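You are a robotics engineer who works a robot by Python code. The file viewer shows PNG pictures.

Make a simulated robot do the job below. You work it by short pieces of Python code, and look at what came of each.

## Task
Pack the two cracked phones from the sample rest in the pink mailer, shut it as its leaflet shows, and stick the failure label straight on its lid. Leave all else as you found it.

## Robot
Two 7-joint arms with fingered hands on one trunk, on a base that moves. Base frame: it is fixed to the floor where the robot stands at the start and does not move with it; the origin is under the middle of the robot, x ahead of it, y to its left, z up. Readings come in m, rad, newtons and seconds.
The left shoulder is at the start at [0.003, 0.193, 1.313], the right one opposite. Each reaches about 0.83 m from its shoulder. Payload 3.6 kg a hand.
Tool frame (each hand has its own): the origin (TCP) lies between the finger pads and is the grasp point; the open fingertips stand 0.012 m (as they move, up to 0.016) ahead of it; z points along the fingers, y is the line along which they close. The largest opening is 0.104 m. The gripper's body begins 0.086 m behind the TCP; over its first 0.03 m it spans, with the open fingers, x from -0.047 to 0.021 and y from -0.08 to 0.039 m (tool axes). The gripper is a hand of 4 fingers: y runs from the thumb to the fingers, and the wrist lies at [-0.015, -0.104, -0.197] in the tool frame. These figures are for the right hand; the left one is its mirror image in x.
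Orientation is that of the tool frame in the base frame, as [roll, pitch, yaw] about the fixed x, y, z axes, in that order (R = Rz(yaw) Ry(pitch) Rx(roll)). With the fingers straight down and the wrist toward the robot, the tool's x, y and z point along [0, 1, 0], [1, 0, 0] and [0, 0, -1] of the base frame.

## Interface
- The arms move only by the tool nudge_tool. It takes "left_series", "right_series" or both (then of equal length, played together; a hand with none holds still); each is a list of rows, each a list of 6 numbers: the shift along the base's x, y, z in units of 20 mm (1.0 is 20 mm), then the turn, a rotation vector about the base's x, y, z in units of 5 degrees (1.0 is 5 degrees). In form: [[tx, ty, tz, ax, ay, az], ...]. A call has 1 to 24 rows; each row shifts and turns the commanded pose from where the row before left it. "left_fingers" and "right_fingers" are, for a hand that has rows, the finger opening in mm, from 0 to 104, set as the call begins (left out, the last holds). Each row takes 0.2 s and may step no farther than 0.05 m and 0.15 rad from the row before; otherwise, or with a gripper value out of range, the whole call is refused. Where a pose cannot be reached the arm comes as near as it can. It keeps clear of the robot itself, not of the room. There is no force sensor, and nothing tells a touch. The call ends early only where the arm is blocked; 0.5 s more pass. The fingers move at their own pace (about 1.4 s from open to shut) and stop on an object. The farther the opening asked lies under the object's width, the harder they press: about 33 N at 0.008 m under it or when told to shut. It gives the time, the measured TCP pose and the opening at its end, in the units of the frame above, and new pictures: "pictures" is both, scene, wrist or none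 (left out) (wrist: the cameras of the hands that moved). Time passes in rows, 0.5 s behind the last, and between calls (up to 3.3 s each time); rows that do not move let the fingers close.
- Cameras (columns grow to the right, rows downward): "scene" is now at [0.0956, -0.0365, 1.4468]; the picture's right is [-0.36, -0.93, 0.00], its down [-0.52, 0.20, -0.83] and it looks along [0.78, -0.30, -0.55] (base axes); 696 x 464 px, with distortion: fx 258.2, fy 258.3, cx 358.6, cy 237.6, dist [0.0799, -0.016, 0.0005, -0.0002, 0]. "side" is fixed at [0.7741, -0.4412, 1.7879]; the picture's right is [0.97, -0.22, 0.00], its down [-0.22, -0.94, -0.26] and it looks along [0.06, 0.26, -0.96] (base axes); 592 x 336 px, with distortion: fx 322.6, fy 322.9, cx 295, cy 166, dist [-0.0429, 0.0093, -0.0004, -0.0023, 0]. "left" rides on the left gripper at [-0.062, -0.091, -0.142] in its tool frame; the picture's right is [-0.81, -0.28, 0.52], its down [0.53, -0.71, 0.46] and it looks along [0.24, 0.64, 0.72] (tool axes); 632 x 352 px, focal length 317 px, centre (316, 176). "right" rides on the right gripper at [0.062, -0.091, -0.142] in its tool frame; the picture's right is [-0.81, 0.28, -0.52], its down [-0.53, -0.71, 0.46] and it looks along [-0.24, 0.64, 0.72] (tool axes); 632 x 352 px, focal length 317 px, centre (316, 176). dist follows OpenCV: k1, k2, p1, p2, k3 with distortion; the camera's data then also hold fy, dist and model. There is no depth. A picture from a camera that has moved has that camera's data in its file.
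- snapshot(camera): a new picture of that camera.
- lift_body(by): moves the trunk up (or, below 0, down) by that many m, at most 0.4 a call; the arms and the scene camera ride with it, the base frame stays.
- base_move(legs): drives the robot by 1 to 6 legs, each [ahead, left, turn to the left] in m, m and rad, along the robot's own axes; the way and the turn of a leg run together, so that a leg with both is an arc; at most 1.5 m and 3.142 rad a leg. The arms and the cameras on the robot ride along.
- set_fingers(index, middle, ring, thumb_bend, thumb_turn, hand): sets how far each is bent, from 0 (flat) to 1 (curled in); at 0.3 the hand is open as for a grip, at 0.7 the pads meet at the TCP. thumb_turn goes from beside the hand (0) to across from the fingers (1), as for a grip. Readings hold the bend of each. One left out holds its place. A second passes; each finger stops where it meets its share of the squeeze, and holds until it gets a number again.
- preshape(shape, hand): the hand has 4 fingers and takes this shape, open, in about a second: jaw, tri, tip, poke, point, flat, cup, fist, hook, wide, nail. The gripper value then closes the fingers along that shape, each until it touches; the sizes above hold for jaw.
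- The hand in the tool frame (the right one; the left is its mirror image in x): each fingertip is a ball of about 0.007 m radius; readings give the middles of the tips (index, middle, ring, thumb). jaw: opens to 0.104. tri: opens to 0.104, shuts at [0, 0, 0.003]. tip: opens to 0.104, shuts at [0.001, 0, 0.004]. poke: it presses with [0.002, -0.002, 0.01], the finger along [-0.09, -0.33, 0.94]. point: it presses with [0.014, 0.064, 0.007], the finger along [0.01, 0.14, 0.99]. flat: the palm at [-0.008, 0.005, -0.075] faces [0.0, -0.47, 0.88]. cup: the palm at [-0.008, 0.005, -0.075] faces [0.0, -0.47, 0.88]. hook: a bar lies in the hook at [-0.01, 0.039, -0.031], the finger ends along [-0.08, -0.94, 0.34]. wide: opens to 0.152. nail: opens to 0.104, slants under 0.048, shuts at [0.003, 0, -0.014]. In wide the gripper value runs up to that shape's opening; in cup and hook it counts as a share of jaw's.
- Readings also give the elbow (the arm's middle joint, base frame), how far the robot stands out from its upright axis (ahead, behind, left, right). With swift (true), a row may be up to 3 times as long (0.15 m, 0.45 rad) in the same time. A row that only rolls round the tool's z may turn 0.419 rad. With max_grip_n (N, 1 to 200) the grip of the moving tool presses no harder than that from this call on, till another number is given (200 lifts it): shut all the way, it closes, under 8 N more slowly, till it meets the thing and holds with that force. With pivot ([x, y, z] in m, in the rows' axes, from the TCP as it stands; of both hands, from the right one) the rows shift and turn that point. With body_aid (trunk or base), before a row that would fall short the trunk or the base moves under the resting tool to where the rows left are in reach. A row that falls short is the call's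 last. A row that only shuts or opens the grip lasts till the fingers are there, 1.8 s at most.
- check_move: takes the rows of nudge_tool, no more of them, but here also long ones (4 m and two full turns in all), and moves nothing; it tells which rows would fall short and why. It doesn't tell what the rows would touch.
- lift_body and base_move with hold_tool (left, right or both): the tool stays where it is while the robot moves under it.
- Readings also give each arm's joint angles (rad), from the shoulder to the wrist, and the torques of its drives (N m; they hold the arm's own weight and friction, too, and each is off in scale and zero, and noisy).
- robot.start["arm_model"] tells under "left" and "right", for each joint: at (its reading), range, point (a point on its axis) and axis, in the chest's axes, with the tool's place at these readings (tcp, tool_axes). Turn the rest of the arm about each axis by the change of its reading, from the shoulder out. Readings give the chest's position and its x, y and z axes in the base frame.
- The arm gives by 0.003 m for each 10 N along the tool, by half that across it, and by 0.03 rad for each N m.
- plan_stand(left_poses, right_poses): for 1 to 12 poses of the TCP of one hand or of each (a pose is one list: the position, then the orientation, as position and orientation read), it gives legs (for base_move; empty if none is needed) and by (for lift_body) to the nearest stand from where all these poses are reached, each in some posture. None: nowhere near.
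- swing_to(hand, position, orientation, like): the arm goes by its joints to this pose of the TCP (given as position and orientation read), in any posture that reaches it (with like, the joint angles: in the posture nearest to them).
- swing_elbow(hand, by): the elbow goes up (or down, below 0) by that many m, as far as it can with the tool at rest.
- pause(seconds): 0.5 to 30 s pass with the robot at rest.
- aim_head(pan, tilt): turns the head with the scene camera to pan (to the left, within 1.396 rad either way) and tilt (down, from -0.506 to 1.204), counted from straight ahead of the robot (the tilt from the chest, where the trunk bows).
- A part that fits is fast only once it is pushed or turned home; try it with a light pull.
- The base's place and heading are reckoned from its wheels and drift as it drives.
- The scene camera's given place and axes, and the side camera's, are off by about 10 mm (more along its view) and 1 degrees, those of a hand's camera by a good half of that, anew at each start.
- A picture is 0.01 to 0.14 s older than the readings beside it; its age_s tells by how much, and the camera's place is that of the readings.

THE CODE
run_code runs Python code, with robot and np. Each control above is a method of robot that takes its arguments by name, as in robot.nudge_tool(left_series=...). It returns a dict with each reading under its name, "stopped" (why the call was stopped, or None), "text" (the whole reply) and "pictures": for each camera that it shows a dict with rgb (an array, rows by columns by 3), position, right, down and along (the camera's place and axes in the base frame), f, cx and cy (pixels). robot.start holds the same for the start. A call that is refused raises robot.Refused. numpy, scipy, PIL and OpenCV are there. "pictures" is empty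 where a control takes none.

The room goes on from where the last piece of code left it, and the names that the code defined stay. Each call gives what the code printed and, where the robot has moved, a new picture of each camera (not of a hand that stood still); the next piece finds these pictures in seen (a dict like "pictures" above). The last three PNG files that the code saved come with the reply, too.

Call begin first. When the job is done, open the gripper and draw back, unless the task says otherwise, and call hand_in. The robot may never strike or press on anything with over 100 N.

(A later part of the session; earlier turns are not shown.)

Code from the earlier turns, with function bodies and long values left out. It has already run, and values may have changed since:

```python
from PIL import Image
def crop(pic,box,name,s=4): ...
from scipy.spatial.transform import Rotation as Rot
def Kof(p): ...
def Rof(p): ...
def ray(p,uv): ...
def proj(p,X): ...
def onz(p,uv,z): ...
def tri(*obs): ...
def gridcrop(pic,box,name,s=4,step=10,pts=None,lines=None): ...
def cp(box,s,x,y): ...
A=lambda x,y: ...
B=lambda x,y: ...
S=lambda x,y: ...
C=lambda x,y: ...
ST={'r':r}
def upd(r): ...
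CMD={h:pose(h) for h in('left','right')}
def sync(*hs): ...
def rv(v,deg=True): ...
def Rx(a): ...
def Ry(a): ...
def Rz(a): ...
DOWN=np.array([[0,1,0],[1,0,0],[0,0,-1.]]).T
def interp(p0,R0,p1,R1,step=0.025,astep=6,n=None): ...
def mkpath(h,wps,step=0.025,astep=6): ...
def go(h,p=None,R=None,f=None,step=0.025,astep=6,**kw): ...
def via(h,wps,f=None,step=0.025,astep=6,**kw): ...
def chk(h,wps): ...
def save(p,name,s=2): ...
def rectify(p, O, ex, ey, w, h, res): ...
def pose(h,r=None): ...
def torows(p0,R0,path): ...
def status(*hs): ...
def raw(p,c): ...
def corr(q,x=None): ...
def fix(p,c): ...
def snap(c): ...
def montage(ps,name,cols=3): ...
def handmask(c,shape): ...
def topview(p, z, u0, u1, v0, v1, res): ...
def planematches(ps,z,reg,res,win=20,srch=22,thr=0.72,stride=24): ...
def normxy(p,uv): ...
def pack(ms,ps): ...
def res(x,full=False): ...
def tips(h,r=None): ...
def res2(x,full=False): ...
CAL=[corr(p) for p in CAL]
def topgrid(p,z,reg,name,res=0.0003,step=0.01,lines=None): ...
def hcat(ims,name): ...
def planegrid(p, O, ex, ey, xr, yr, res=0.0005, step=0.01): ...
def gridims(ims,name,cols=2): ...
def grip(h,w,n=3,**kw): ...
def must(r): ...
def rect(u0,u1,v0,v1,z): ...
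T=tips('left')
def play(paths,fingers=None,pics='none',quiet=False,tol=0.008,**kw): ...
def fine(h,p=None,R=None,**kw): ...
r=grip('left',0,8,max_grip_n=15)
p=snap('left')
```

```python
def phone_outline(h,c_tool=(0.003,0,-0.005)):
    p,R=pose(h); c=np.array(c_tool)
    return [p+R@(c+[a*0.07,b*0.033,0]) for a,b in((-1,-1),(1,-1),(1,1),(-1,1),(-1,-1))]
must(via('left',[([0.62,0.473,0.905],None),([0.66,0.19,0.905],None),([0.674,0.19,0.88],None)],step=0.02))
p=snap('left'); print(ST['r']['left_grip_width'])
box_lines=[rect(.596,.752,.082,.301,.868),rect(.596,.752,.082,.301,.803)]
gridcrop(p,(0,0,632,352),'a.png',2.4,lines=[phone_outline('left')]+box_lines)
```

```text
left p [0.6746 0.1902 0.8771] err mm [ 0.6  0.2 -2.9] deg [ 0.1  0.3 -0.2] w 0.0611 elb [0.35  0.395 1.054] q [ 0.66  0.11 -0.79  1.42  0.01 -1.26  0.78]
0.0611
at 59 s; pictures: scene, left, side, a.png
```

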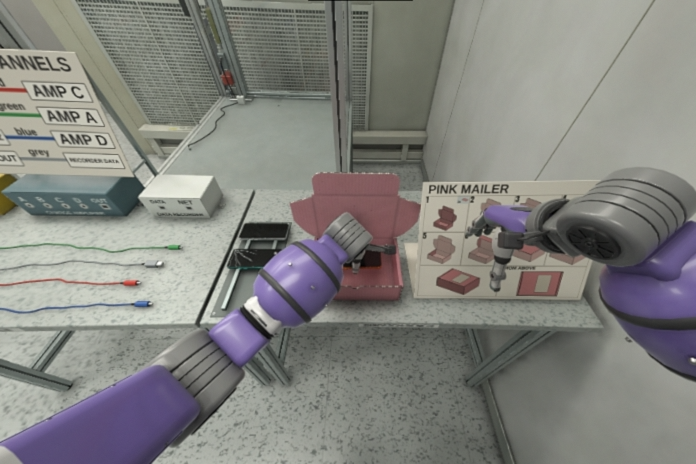

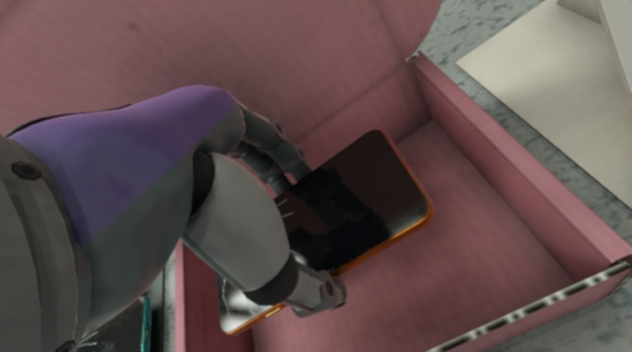

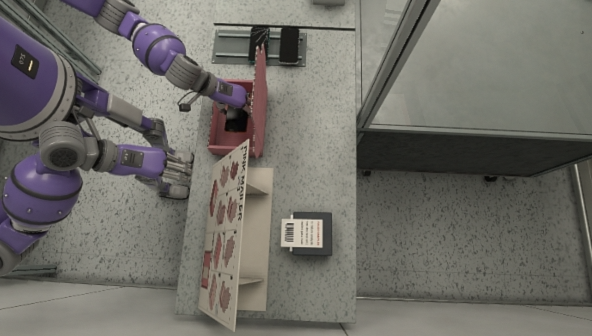

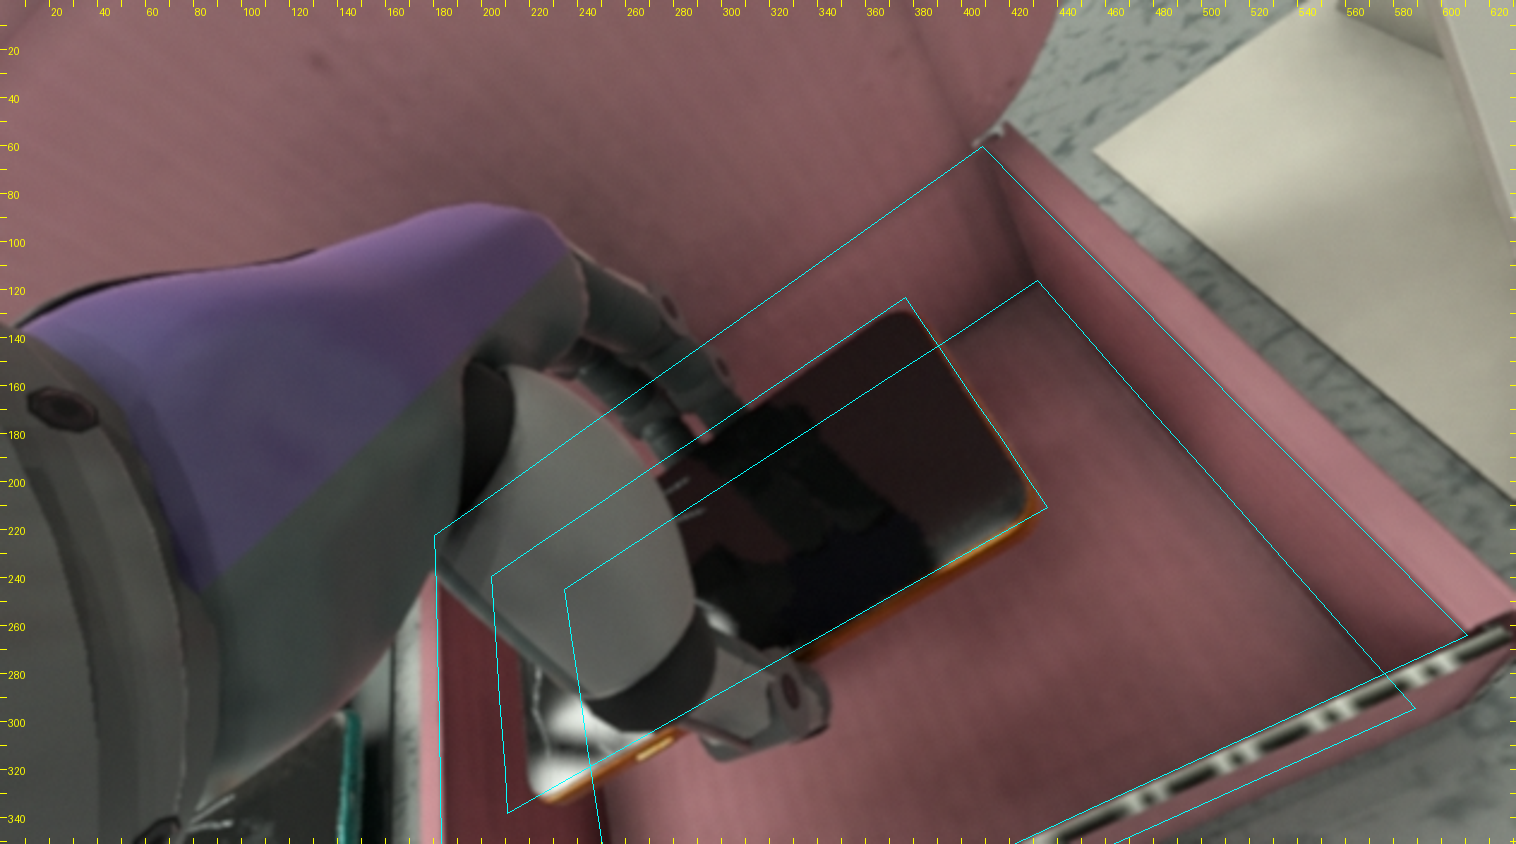

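```python
must(go('left',[0.68,0.19,0.83],step=0.012))
dz=pose('left')[0][2]-CMD['left'][0][2]
must(go('left',[0.68,0.19,0.8135-dz],step=0.004))
r=grip('left',67,3); print(r['left_grip_width'])
r=grip('left',80,3); print(r['left_grip_width'])
must(via('left',[([0.678,0.19,0.85],None),([0.665,0.19,0.92],None)],step=0.015))
p=snap('left')
gridcrop(p,(0,0,632,352),'a.png',2.4,lines=[rect(.647,.713,.123,.263,.812)]+box_lines)
```

```text
left p [0.6815 0.1904 0.8288] err mm [ 1.5  0.4 -1.2] deg [ 0.1  0.3 -0.2] w 0.061 elb [0.348 0.38  1.052] q [ 0.65  0.07 -0.8   1.23 -0.03 -1.09  0.8 ]
left p [0.6815 0.1904 0.8148] err mm [1.5 0.4 0.1] deg [ 0.1  0.  -0.1] w 0.0607 elb [0.347 0.375 1.054] q [ 0.65  0.06 -0.8   1.17 -0.04 -1.04  0.81]
0.0662
0.0817
left p [0.6657 0.1901 0.9179] err mm [ 0.7  0.1 -2.1] deg [-0.1  0.2 -0.1] w 0.0804 elb [0.355 0.397 1.058] q [ 0.67  0.12 -0.77  1.56  0.03 -1.4   0.76]
at 66 s; pictures: scene, left, side, a.png
```

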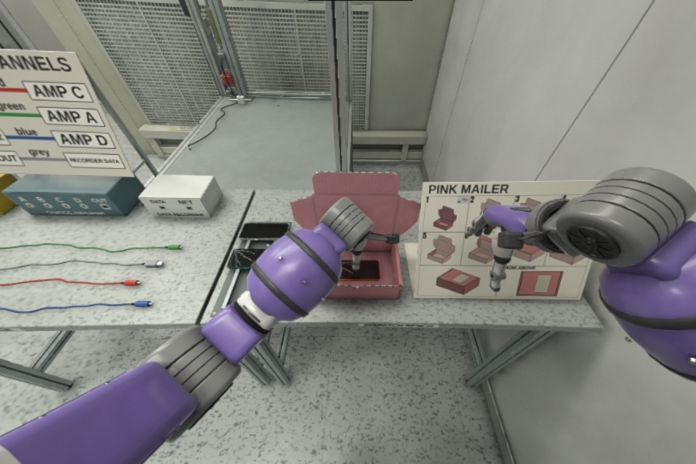

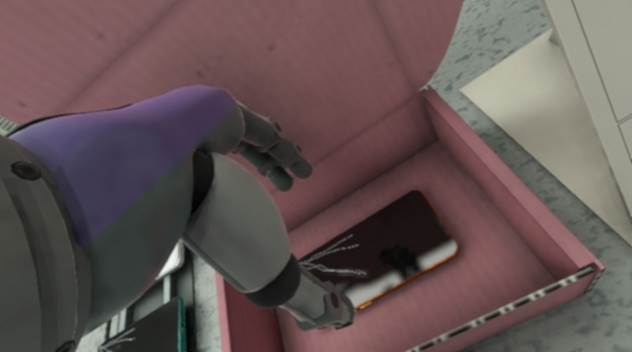

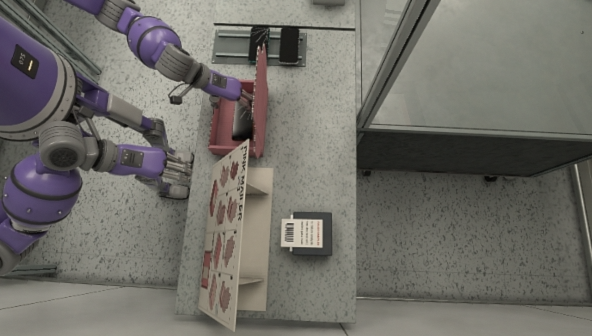

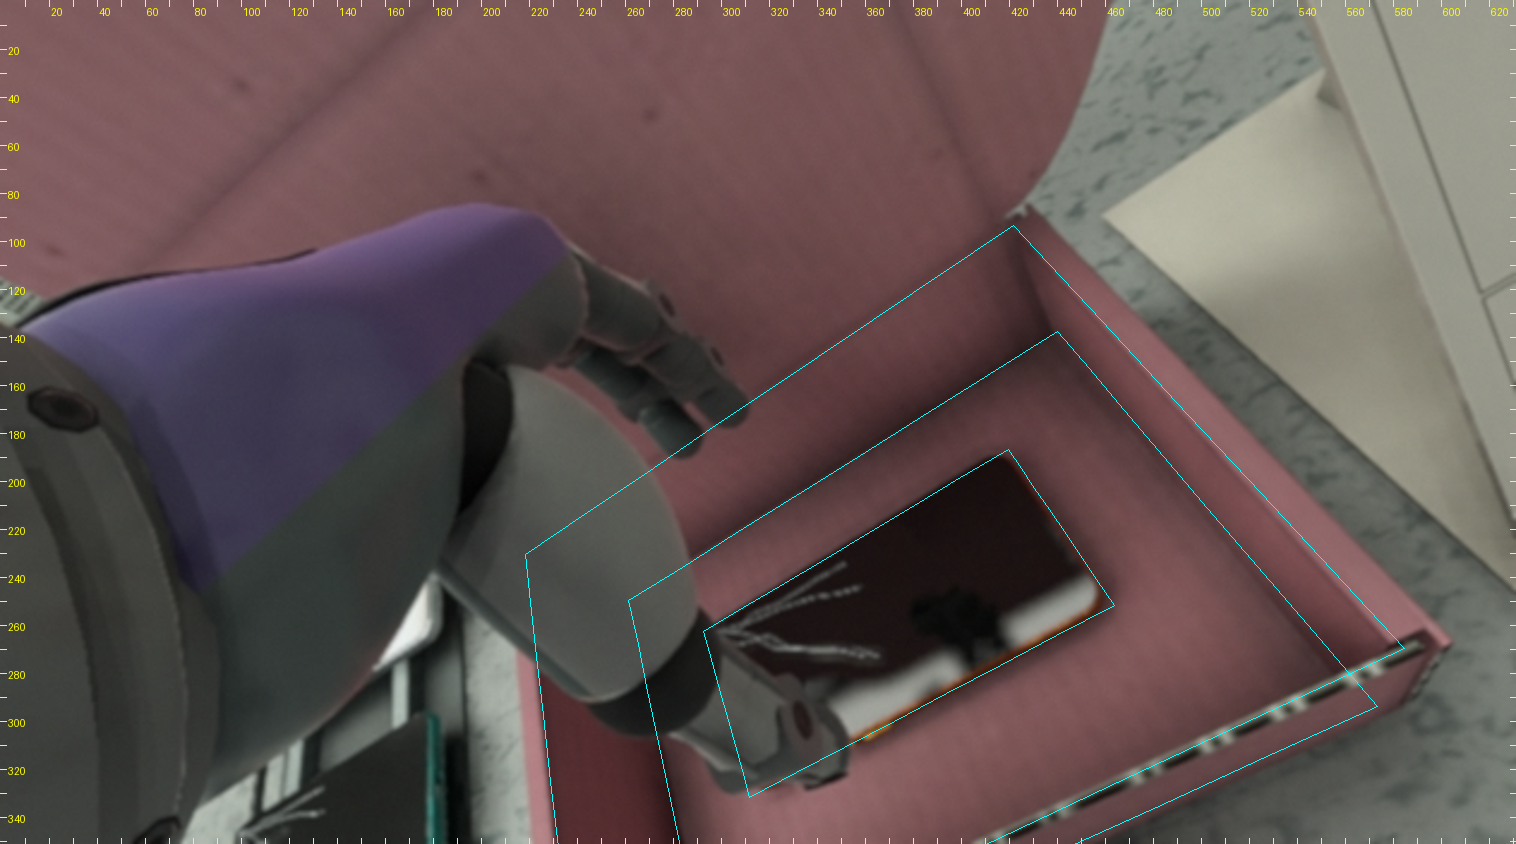

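```python
must(via('left',[([0.66,0.473,0.92],None),([0.712,0.473,0.87],None),([0.712,0.473,0.84],None)],f=84,step=0.02))
e=pose('left')[0]-CMD['left'][0]
must(go('left',np.array([0.712,0.473,0.8225])-e*0.7,step=0.006))
r=grip('left',0,8,max_grip_n=15); print(r['left_grip_width'],tips('left')); zg=pose('left')[0][2]; print(zg)
must(go('left',CMD['left'][0]+[0,0,0.03],step=0.007))
p=snap('left'); gridcrop(p,(150,50,632,352),'a.png',3,lines=[phone_outline('left',(0.003,0,zg-0.825))])
```

```text
left p [0.7137 0.4727 0.8382] err mm [ 1.7 -0.3 -1.8] deg [-0.1  0.3 -0.1] w 0.0841 elb [0.328 0.526 1.087] q [ 0.64  0.54 -0.53  1.19  0.54 -0.85  0.26]
left p [0.7134 0.4732 0.823 ] err mm [ 2.6 -0.  -0.8] deg [-0.1  0.3 -0.1] w 0.0841 elb [0.325 0.521 1.085] q [ 0.63  0.52 -0.53  1.13  0.53 -0.8   0.25]
0.0615 [[0.752  0.4657 0.8186]
 [0.7515 0.4825 0.8182]
 [0.7074 0.4986 0.8876]
 [0.6746 0.4742 0.8205]]
0.8229
left p [0.7126 0.472  0.8525] err mm [ 1.8 -1.2 -1.3] deg [-0.1  0.2 -0.1] w 0.0615 elb [0.322 0.529 1.085] q [ 0.63  0.56 -0.52  1.25  0.54 -0.9   0.28]
at 76 s; pictures: scene, left, side, a.png
```

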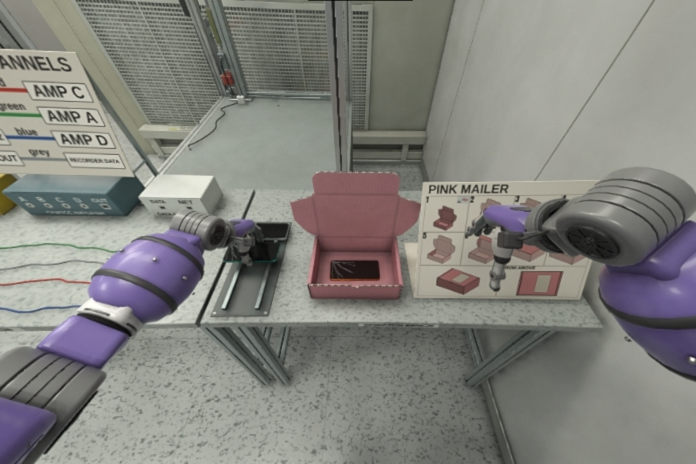

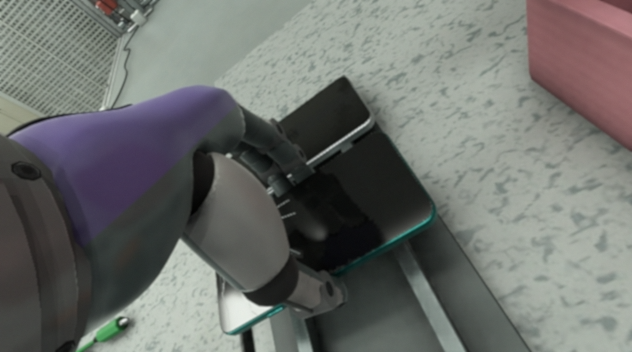

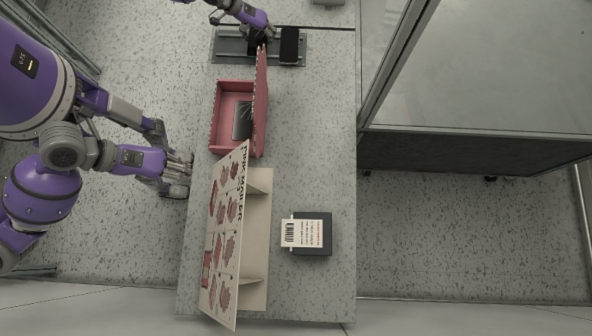

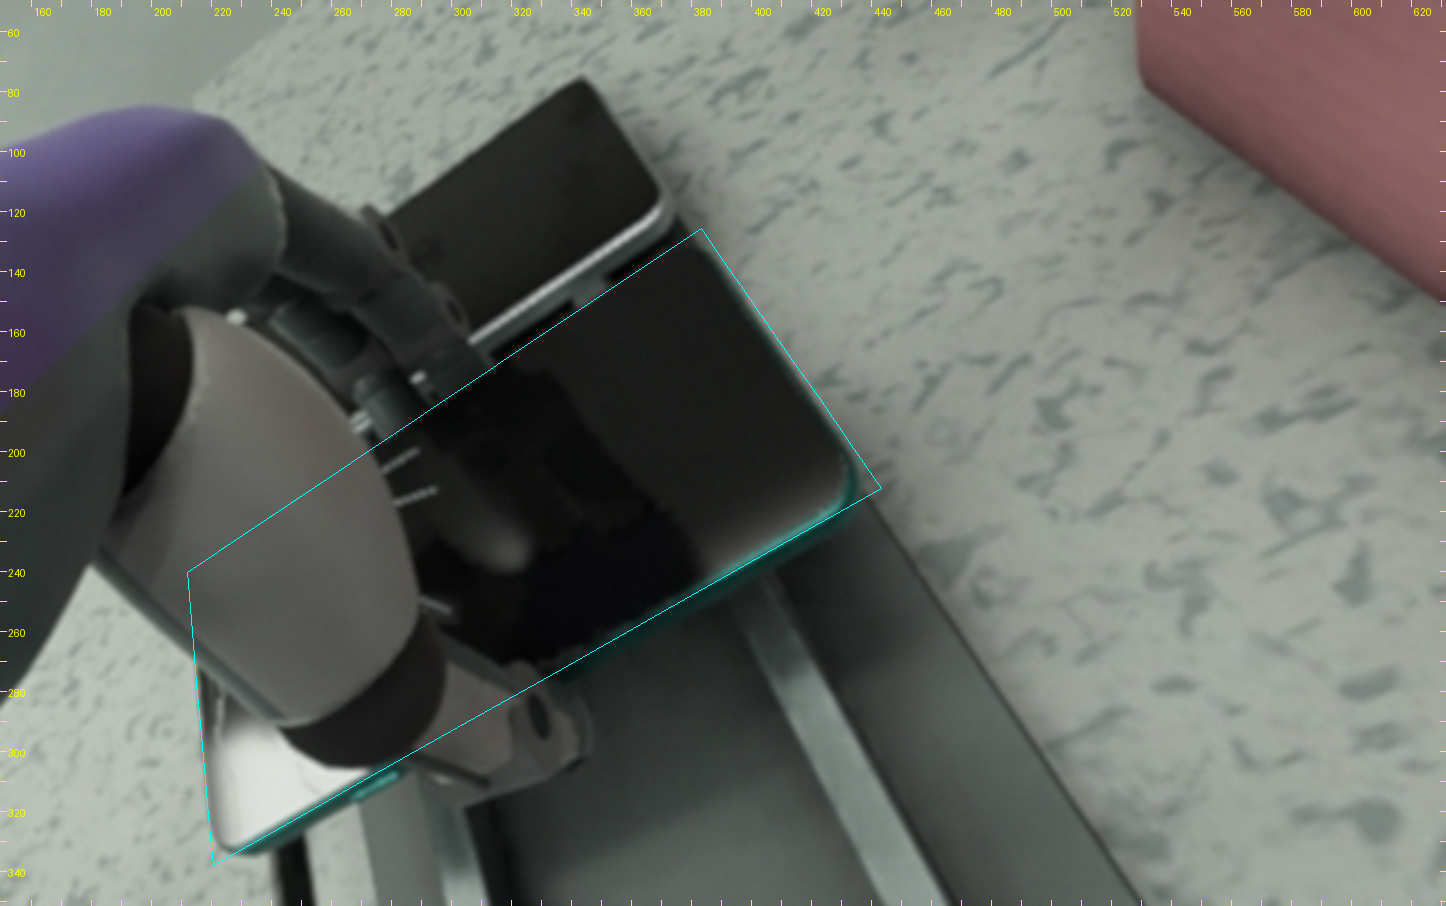

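```python
must(via('left',[([0.67,0.473,0.905],None),([0.66,0.19,0.905],None),([0.675,0.19,0.87],None),([0.679,0.19,0.835],None)],step=0.018))
e=pose('left')[0]-CMD['left'][0]
must(go('left',np.array([0.680,0.1905,0.819])-e*0.8,step=0.004))
r=grip('left',67,3); print(r['left_grip_width'])
r=grip('left',80,3); print(r['left_grip_width'])
must(via('left',[([0.678,0.19,0.85],None),([0.66,0.19,0.92],None),([0.62,0.30,0.97],None)],step=0.015))
p=snap('left')
gridcrop(p,(0,0,632,352),'a.png',2.4,lines=[rect(.647,.713,.123,.263,.821)]+box_lines)
```

```text
left p [0.6787 0.1896 0.8335] err mm [-0.3 -0.4 -1.5] deg [-0.1  0.3 -0.1] w 0.0615 elb [0.348 0.379 1.051] q [ 0.64  0.07 -0.79  1.25 -0.03 -1.11  0.79]
left p [0.6806 0.1904 0.8191] err mm [ 0.4 -0.4 -1.1] deg [-0.2  0.3 -0.1] w 0.0615 elb [0.347 0.376 1.054] q [ 0.64  0.06 -0.79  1.19 -0.04 -1.06  0.8 ]
0.0671
0.0793
left p [0.6208 0.3003 0.9698] err mm [ 0.8  0.3 -0.2] deg [-0.2  0.3 -0.1] w 0.0782 elb [0.319 0.498 1.061] q [ 0.57  0.45 -0.63  1.98  0.24 -1.54  0.71]
at 89 s; pictures: scene, left, side, a.png
```

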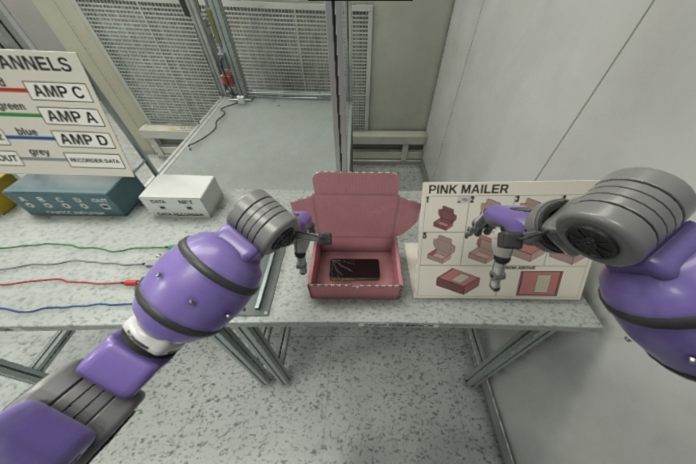

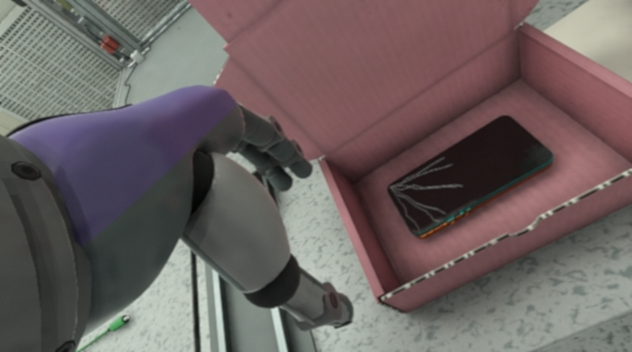

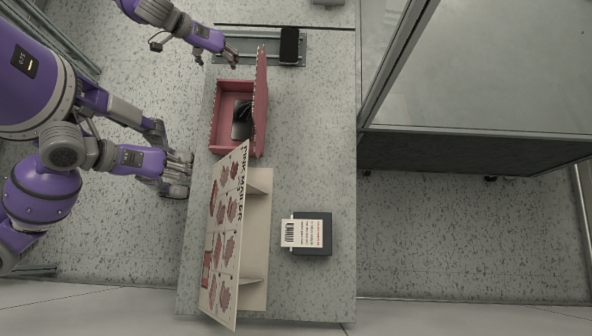

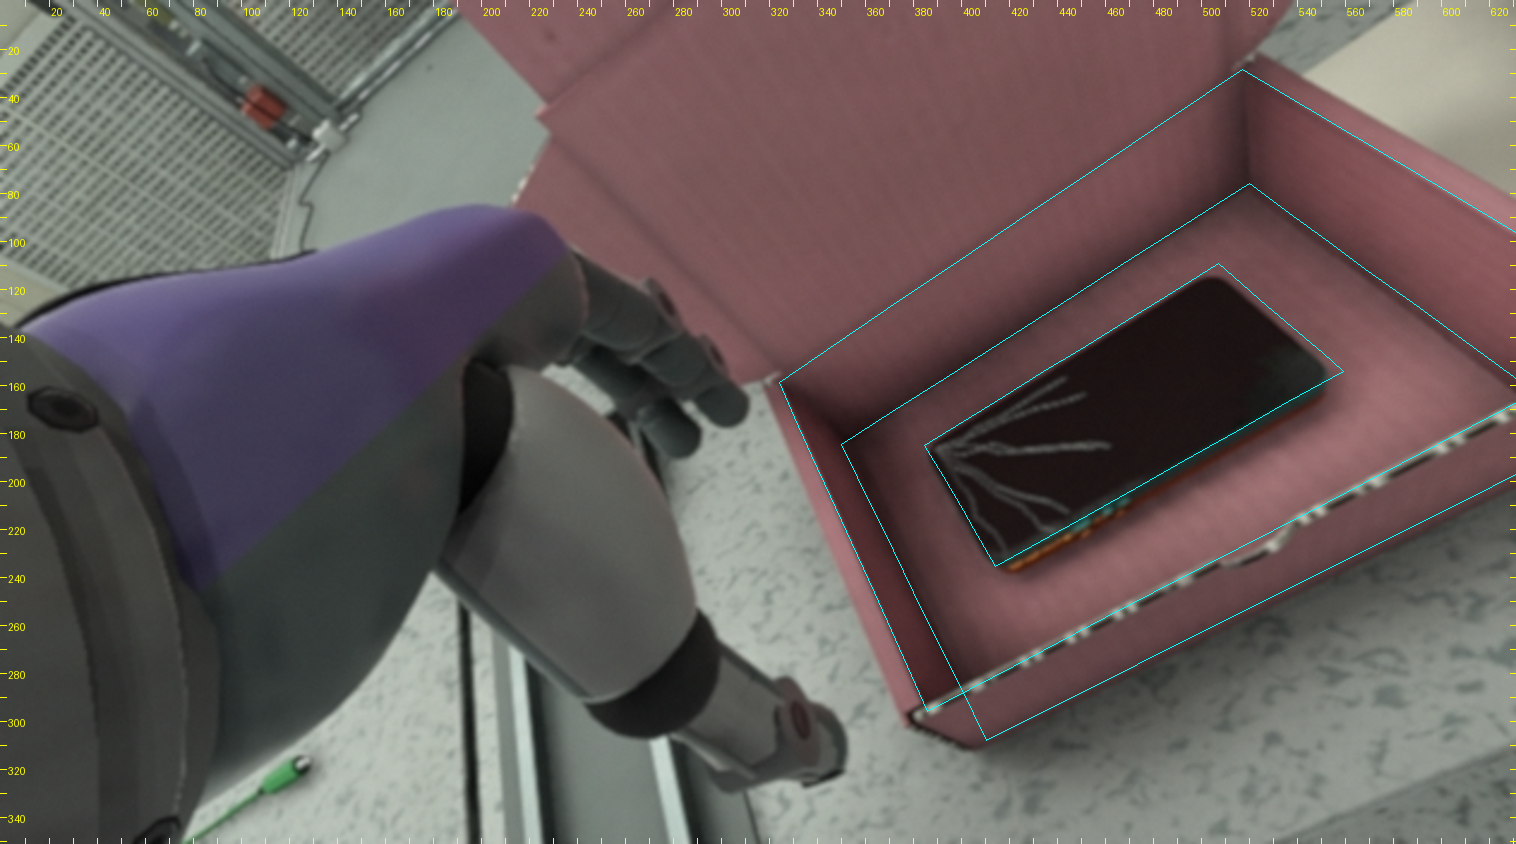

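```python
LN=np.array([-0.143,0.037,-0.255]); 
# leaflet plane guess in bench frame
O=np.array([0.742,0.04,1.06]); ey=np.array([0.148,0,0.257]); ey/=np.linalg.norm(ey)
gridims([planegrid(CAL[k],O,np.array([0,-1.,0]),ey,(-0.06,0.10),(-0.32,0.03),res=0.0005) for k in(0,3,13,1)],'a.png',4)
hcat([topgrid(CAL[k],0.802,(0.52,0.92,0.28,0.44),None,0.0005) for k in(4,8,9)],'b.png')
```

```text
at 89 s; pictures: a.png, b.png
```

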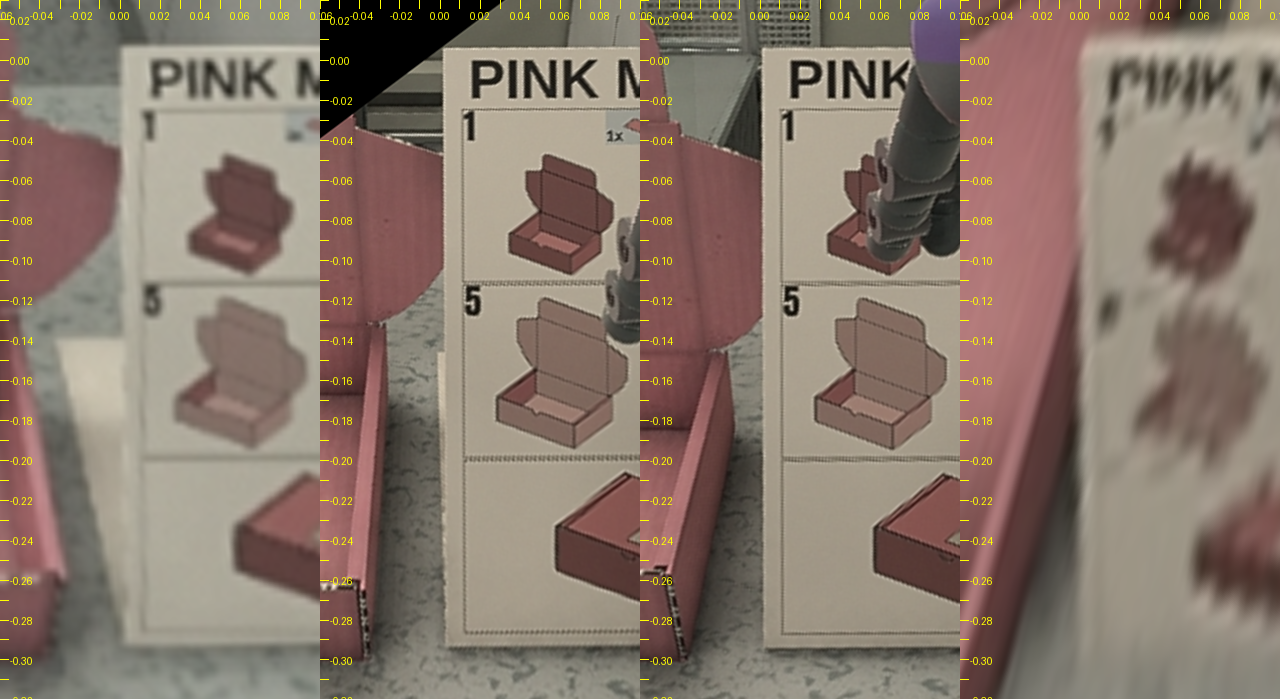

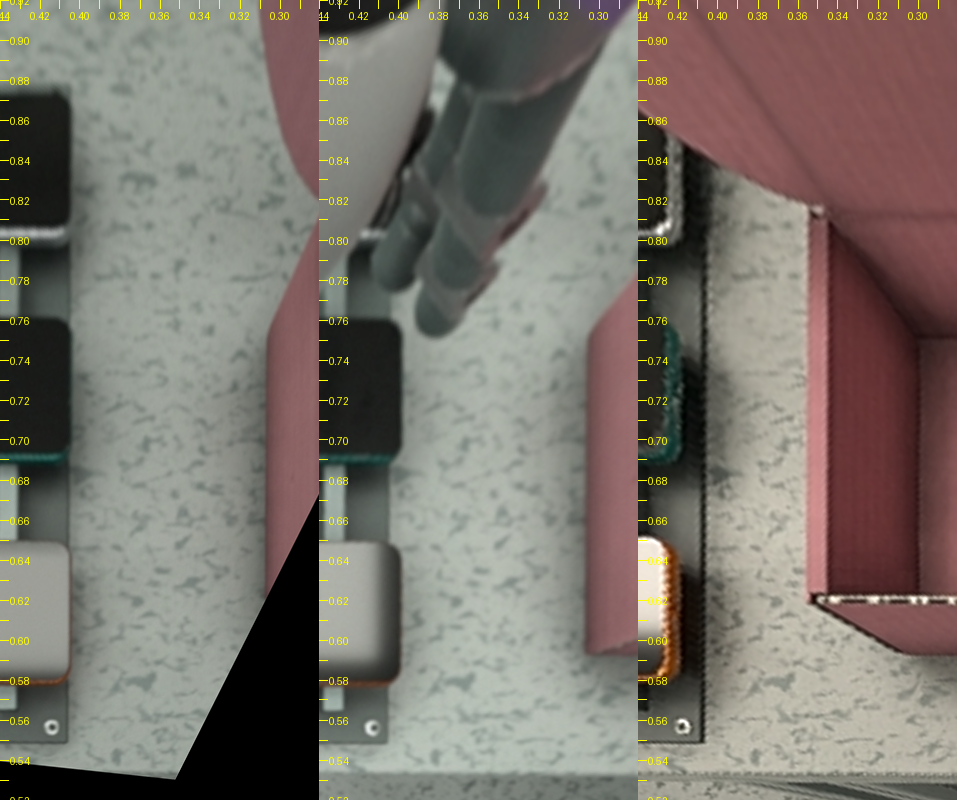

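```python
RL=Rz(-80)@DOWN
RL=Rz(-90)@DOWN
chk('left',[([0.64,0.305,0.93],Rz(-45)@DOWN),([0.662,0.305,0.90],RL),([0.662,0.305,0.853],RL),([0.662,0.37,0.853],RL)])
must(via('left',[([0.64,0.305,0.93],Rz(-45)@DOWN),([0.662,0.305,0.90],RL)],f=34))
p=snap('left'); T=tips('left'); print(T)
gridcrop(p,(0,0,632,352),'a.png',2.4,lines=box_lines,pts=list(T))
```

```text
every row is in reach
left fingertips at the last pose, as now bent (base frame): [[0.715, 0.143, 0.847], [0.732, 0.138, 0.847], [0.761, 0.186, 0.907], [0.748, 0.233, 0.849]]
left p [0.6629 0.3052 0.8988] err mm [ 0.9  0.2 -1.2] deg [-0.1 -0.2  0. ] w 0.0347 elb [0.399 0.488 1.127] q [ 0.94  0.42 -0.78  1.03  1.42 -1.34 -1.32]
[[0.6537 0.282  0.895 ]
 [0.6715 0.2816 0.8942]
 [0.688  0.3127 0.9537]
 [0.6623 0.3295 0.895 ]]
at 93 s; pictures: scene, left, side, a.png
```

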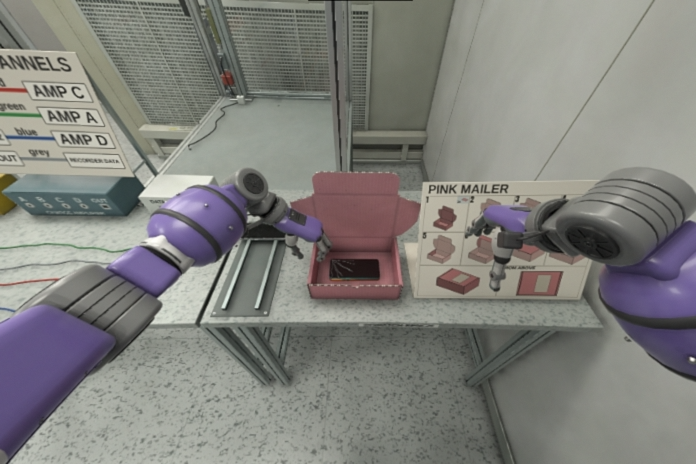

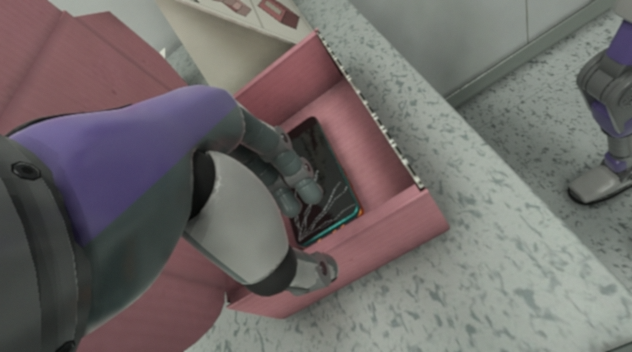

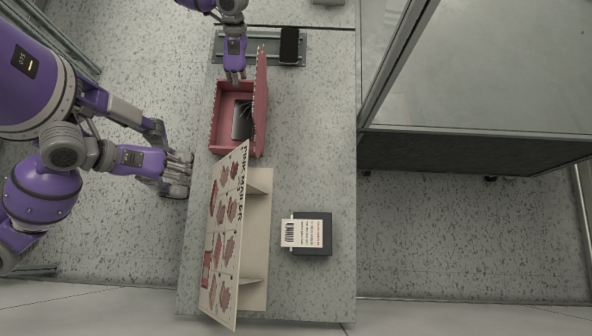

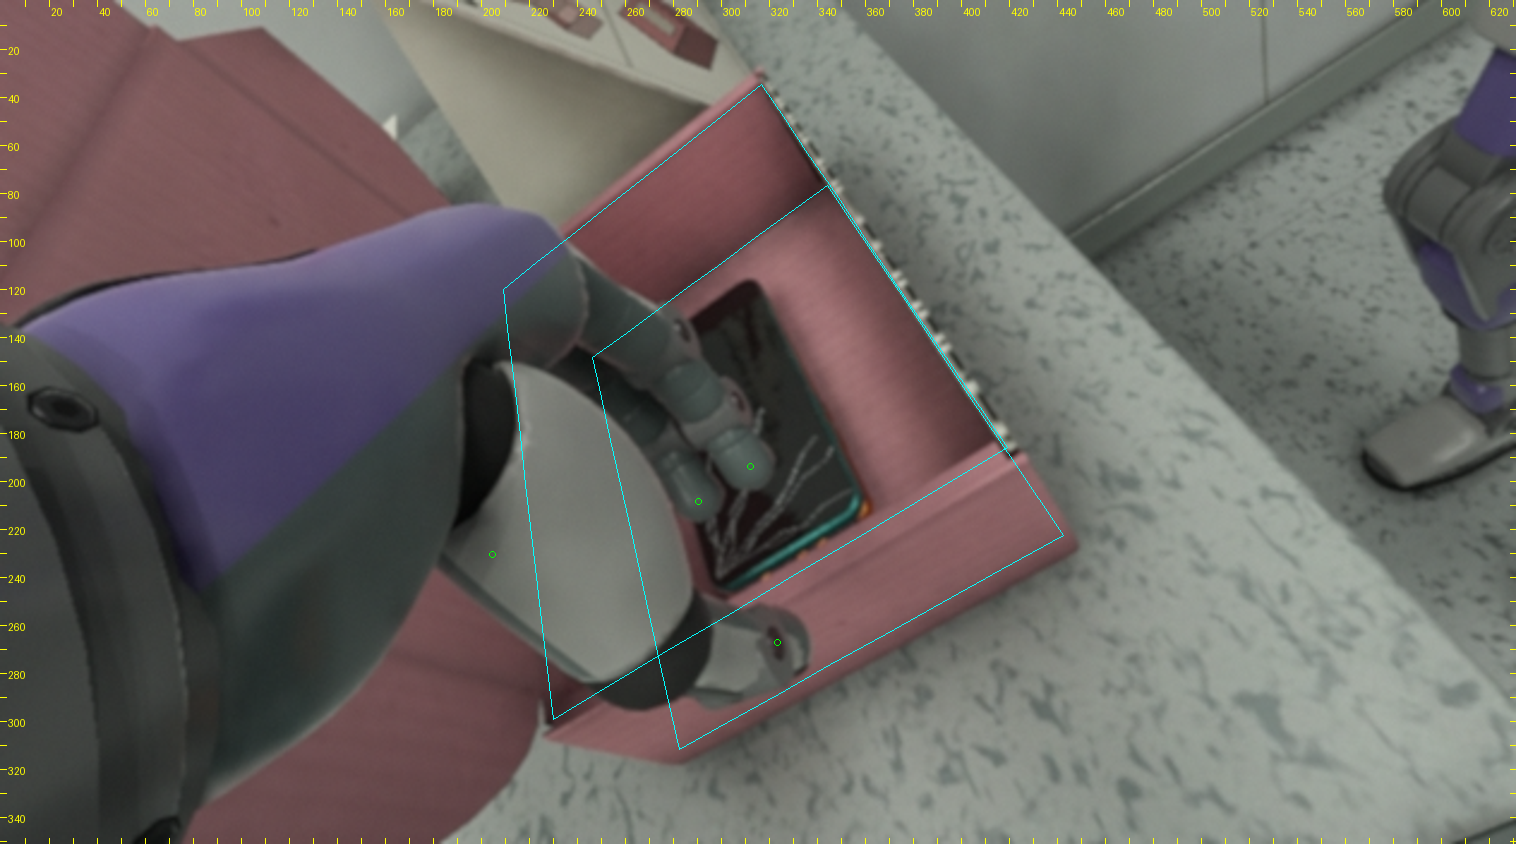

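```python
must(go('left',[0.672,0.304,0.85],step=0.01))
r=grip('left',0,5,max_grip_n=8); print(r['left_grip_width'])
must(go('left',[0.672,0.319,0.85],step=0.004))
p=snap('left')
def shiftl(L,d): return [np.array(l)+d for l in L]
gridcrop(p,(0,0,632,352),'a.png',2.4,lines=shiftl(box_lines,[0,0.015,0]))
```

```text
left p [0.673  0.3055 0.8484] err mm [ 1.   1.5 -1.6] deg [0.1 0.  0.3] w 0.0347 elb [0.415 0.45  1.128] q [ 0.97  0.3  -0.78  0.73  1.41 -1.27 -1.52]
0.0095
left p [0.6725 0.3195 0.8495] err mm [ 0.5  0.5 -0.5] deg [ 0.  -0.  -0.2] w 0.0094 elb [0.414 0.455 1.129] q [ 0.97  0.31 -0.77  0.7   1.42 -1.28 -1.56]
at 98 s; pictures: scene, left, side, a.png
```

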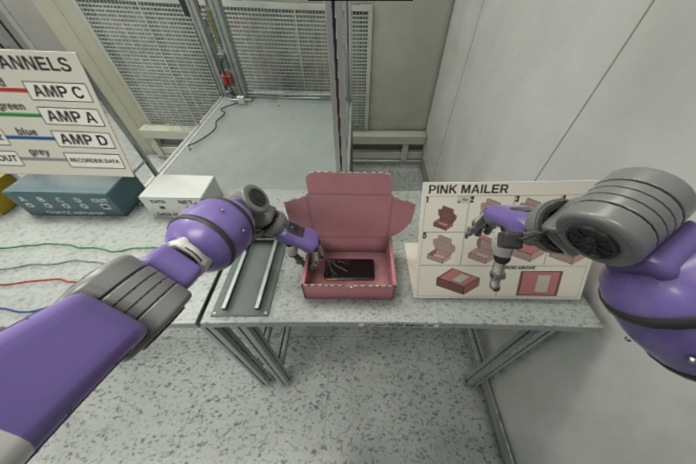

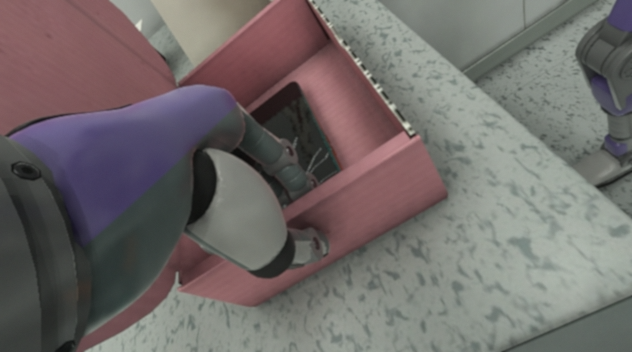

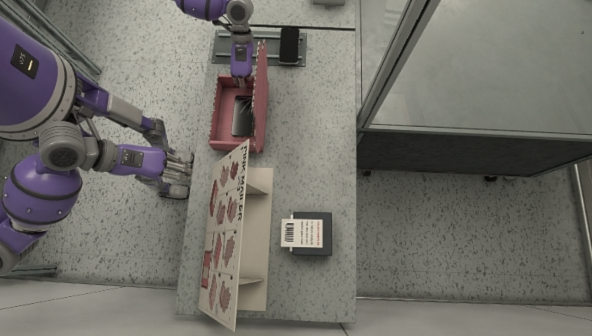

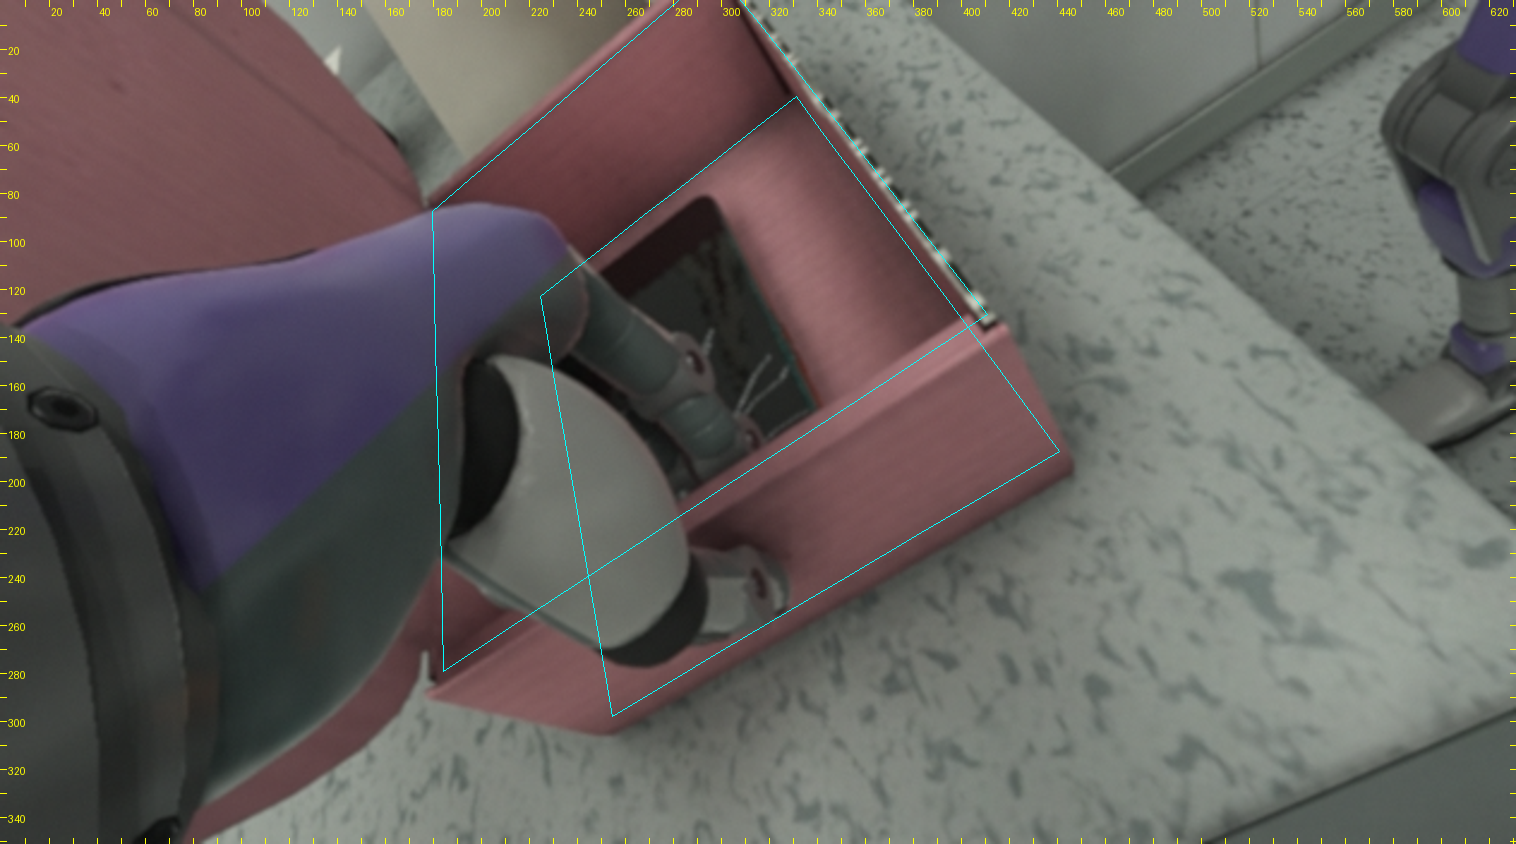

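```python
must(go('left',[0.672,0.369,0.85],step=0.006))
r=grip('left',34,3)
must(via('left',[([0.665,0.369,0.91],None),([0.62,0.42,1.0],Rz(-20)@DOWN)]))
# model: box frame origin at middle of the lid hinge (board mid-plane), x = away from robot, y = left
BX=dict(u=0.754,v=0.2565,yaw=0.,lid=90.,fl=0.,fr=0.,tk=0.); ZH=0.8665; LL=0.1555; HW=0.1055; TL=0.062; FD=0.058
def bframe(b): return np.array([b['u'],b['v'],ZH]),Rz(b['yaw'])
def b2w(b,X): o,R=bframe(b); return o+np.array(X,float)@R.T
def lidaxes(b):
    a=np.radians(b['lid']); o,R=bframe(b)
    return o,R@np.array([-np.cos(a),0,np.sin(a)]),R@np.array([0,1.,0]),R@np.array([-np.sin(a),0,-np.cos(a)])  # origin, along lid, left, inward normal
def lidpt(b,s,y,n=0): o,es,ev,en=lidaxes(b); return o+s*es+y*ev+n*en
def flappt(b,side,s,d,out=0,ang=None):
    o,es,ev,en=lidaxes(b); f=np.radians(b['fl' if side>0 else 'fr'] if ang is None else ang)
    ed=side*ev*np.cos(f)+en*np.sin(f); eo=side*ev*np.sin(f)-en*np.cos(f)
    return o+s*es+side*HW*ev+d*ed+out*eo
def tuckpt(b,y,d,out=0,ang=None):
    o,es,ev,en=lidaxes(b); f=np.radians(b['tk'] if ang is None else ang)
    ed=es*np.cos(f)+en*np.sin(f); eo=es*np.sin(f)-en*np.cos(f)
    return o+LL*es+y*ev+d*ed+out*eo
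FP=[(0.002,0),(0.007,0.014),(0.02,0.029),(0.04,0.044),(0.066,0.058),(0.128,0.058),(0.148,0)]
TP=[(-.1,0),(-.1,.044),(-.095,.056),(-.083,.062),(.083,.062),(.095,.056),(.1,.044),(.1,0)]
def model(b,base=True):
    L=[]
    if base:
        L+=[b2w(b,rect(-.158,-.002,-.1095,.1095,0.0015)),b2w(b,[[-.161,-.117,.0015],[-.161,-.117,-.066],[-.161,.117,-.066],[-.161,.117,.0015]])]
    L.append([lidpt(b,s,y) for s,y in((0,HW),(LL,HW),(LL,-HW),(0,-HW))])
    for sd_ in(1,-1): L.append([flappt(b,sd_,s,d) for s,d in FP])
    L.append([tuckpt(b,y,d) for y,d in TP])
    return L
def autocrop(p,b,size=620,pts=None,lines=True,pad=15):
    Q=proj(p,np.concatenate([np.array(l) for l in model(b)])); H,W=p['rgb'].shape[:2]
    box=(int(max(0,Q[:,0].min()-pad)),int(max(0,Q[:,1].min()-pad)),int(min(W,Q[:,0].max()+pad)),int(min(H,Q[:,1].max()+pad)))
    if box[2]-box[0]<20 or box[3]-box[1]<20: box=(0,0,W,H)
    s=min(size*1.2/(box[2]-box[0]),size/(box[3]-box[1]))
    gridcrop(p,box,'_t.jpg',s,step=0,pts=pts,lines=model(b) if lines else None)
    return Image.open('_t.jpg').copy()
LAST={}
def look(b=None,cams_=('scene','side','left','right'),name='a.png',pts=None,new=True,lines=True):
    b=b or BX
    if new:
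        for c in cams_: LAST[c]=snap(c)
    gridims([autocrop(LAST[c],b,pts=pts,lines=lines) for c in cams_],name)
must(go('right',[0.56,0.04,1.04],Rz(15)@DOWN))
look()
```

```text
left p [0.6737 0.37   0.8486] err mm [ 1.7  1.  -1.4] deg [ 0.  -0.1 -0.2] w 0.0092 elb [0.411 0.473 1.138] q [ 0.99  0.36 -0.73  0.62  1.44 -1.34 -1.68]
left p [0.6209 0.42   0.9991] err mm [ 0.9 -0.  -0.9] deg [-0.  -0.  -0.1] w 0.0328 elb [0.283 0.616 1.146] q [ 0.6   0.92 -0.54  1.95  0.86 -1.18  0.29]
right p [0.5574 0.0422 1.0413] err mm [-2.6  2.2  1.3] deg [0.  0.2 0.1] w 0.1036 elb [ 0.304 -0.195  1.094] q [ 0.54  0.69 -0.48  2.32  0.59 -1.63  0.59]
at 107 s; pictures: scene, right, left, side, a.png
```

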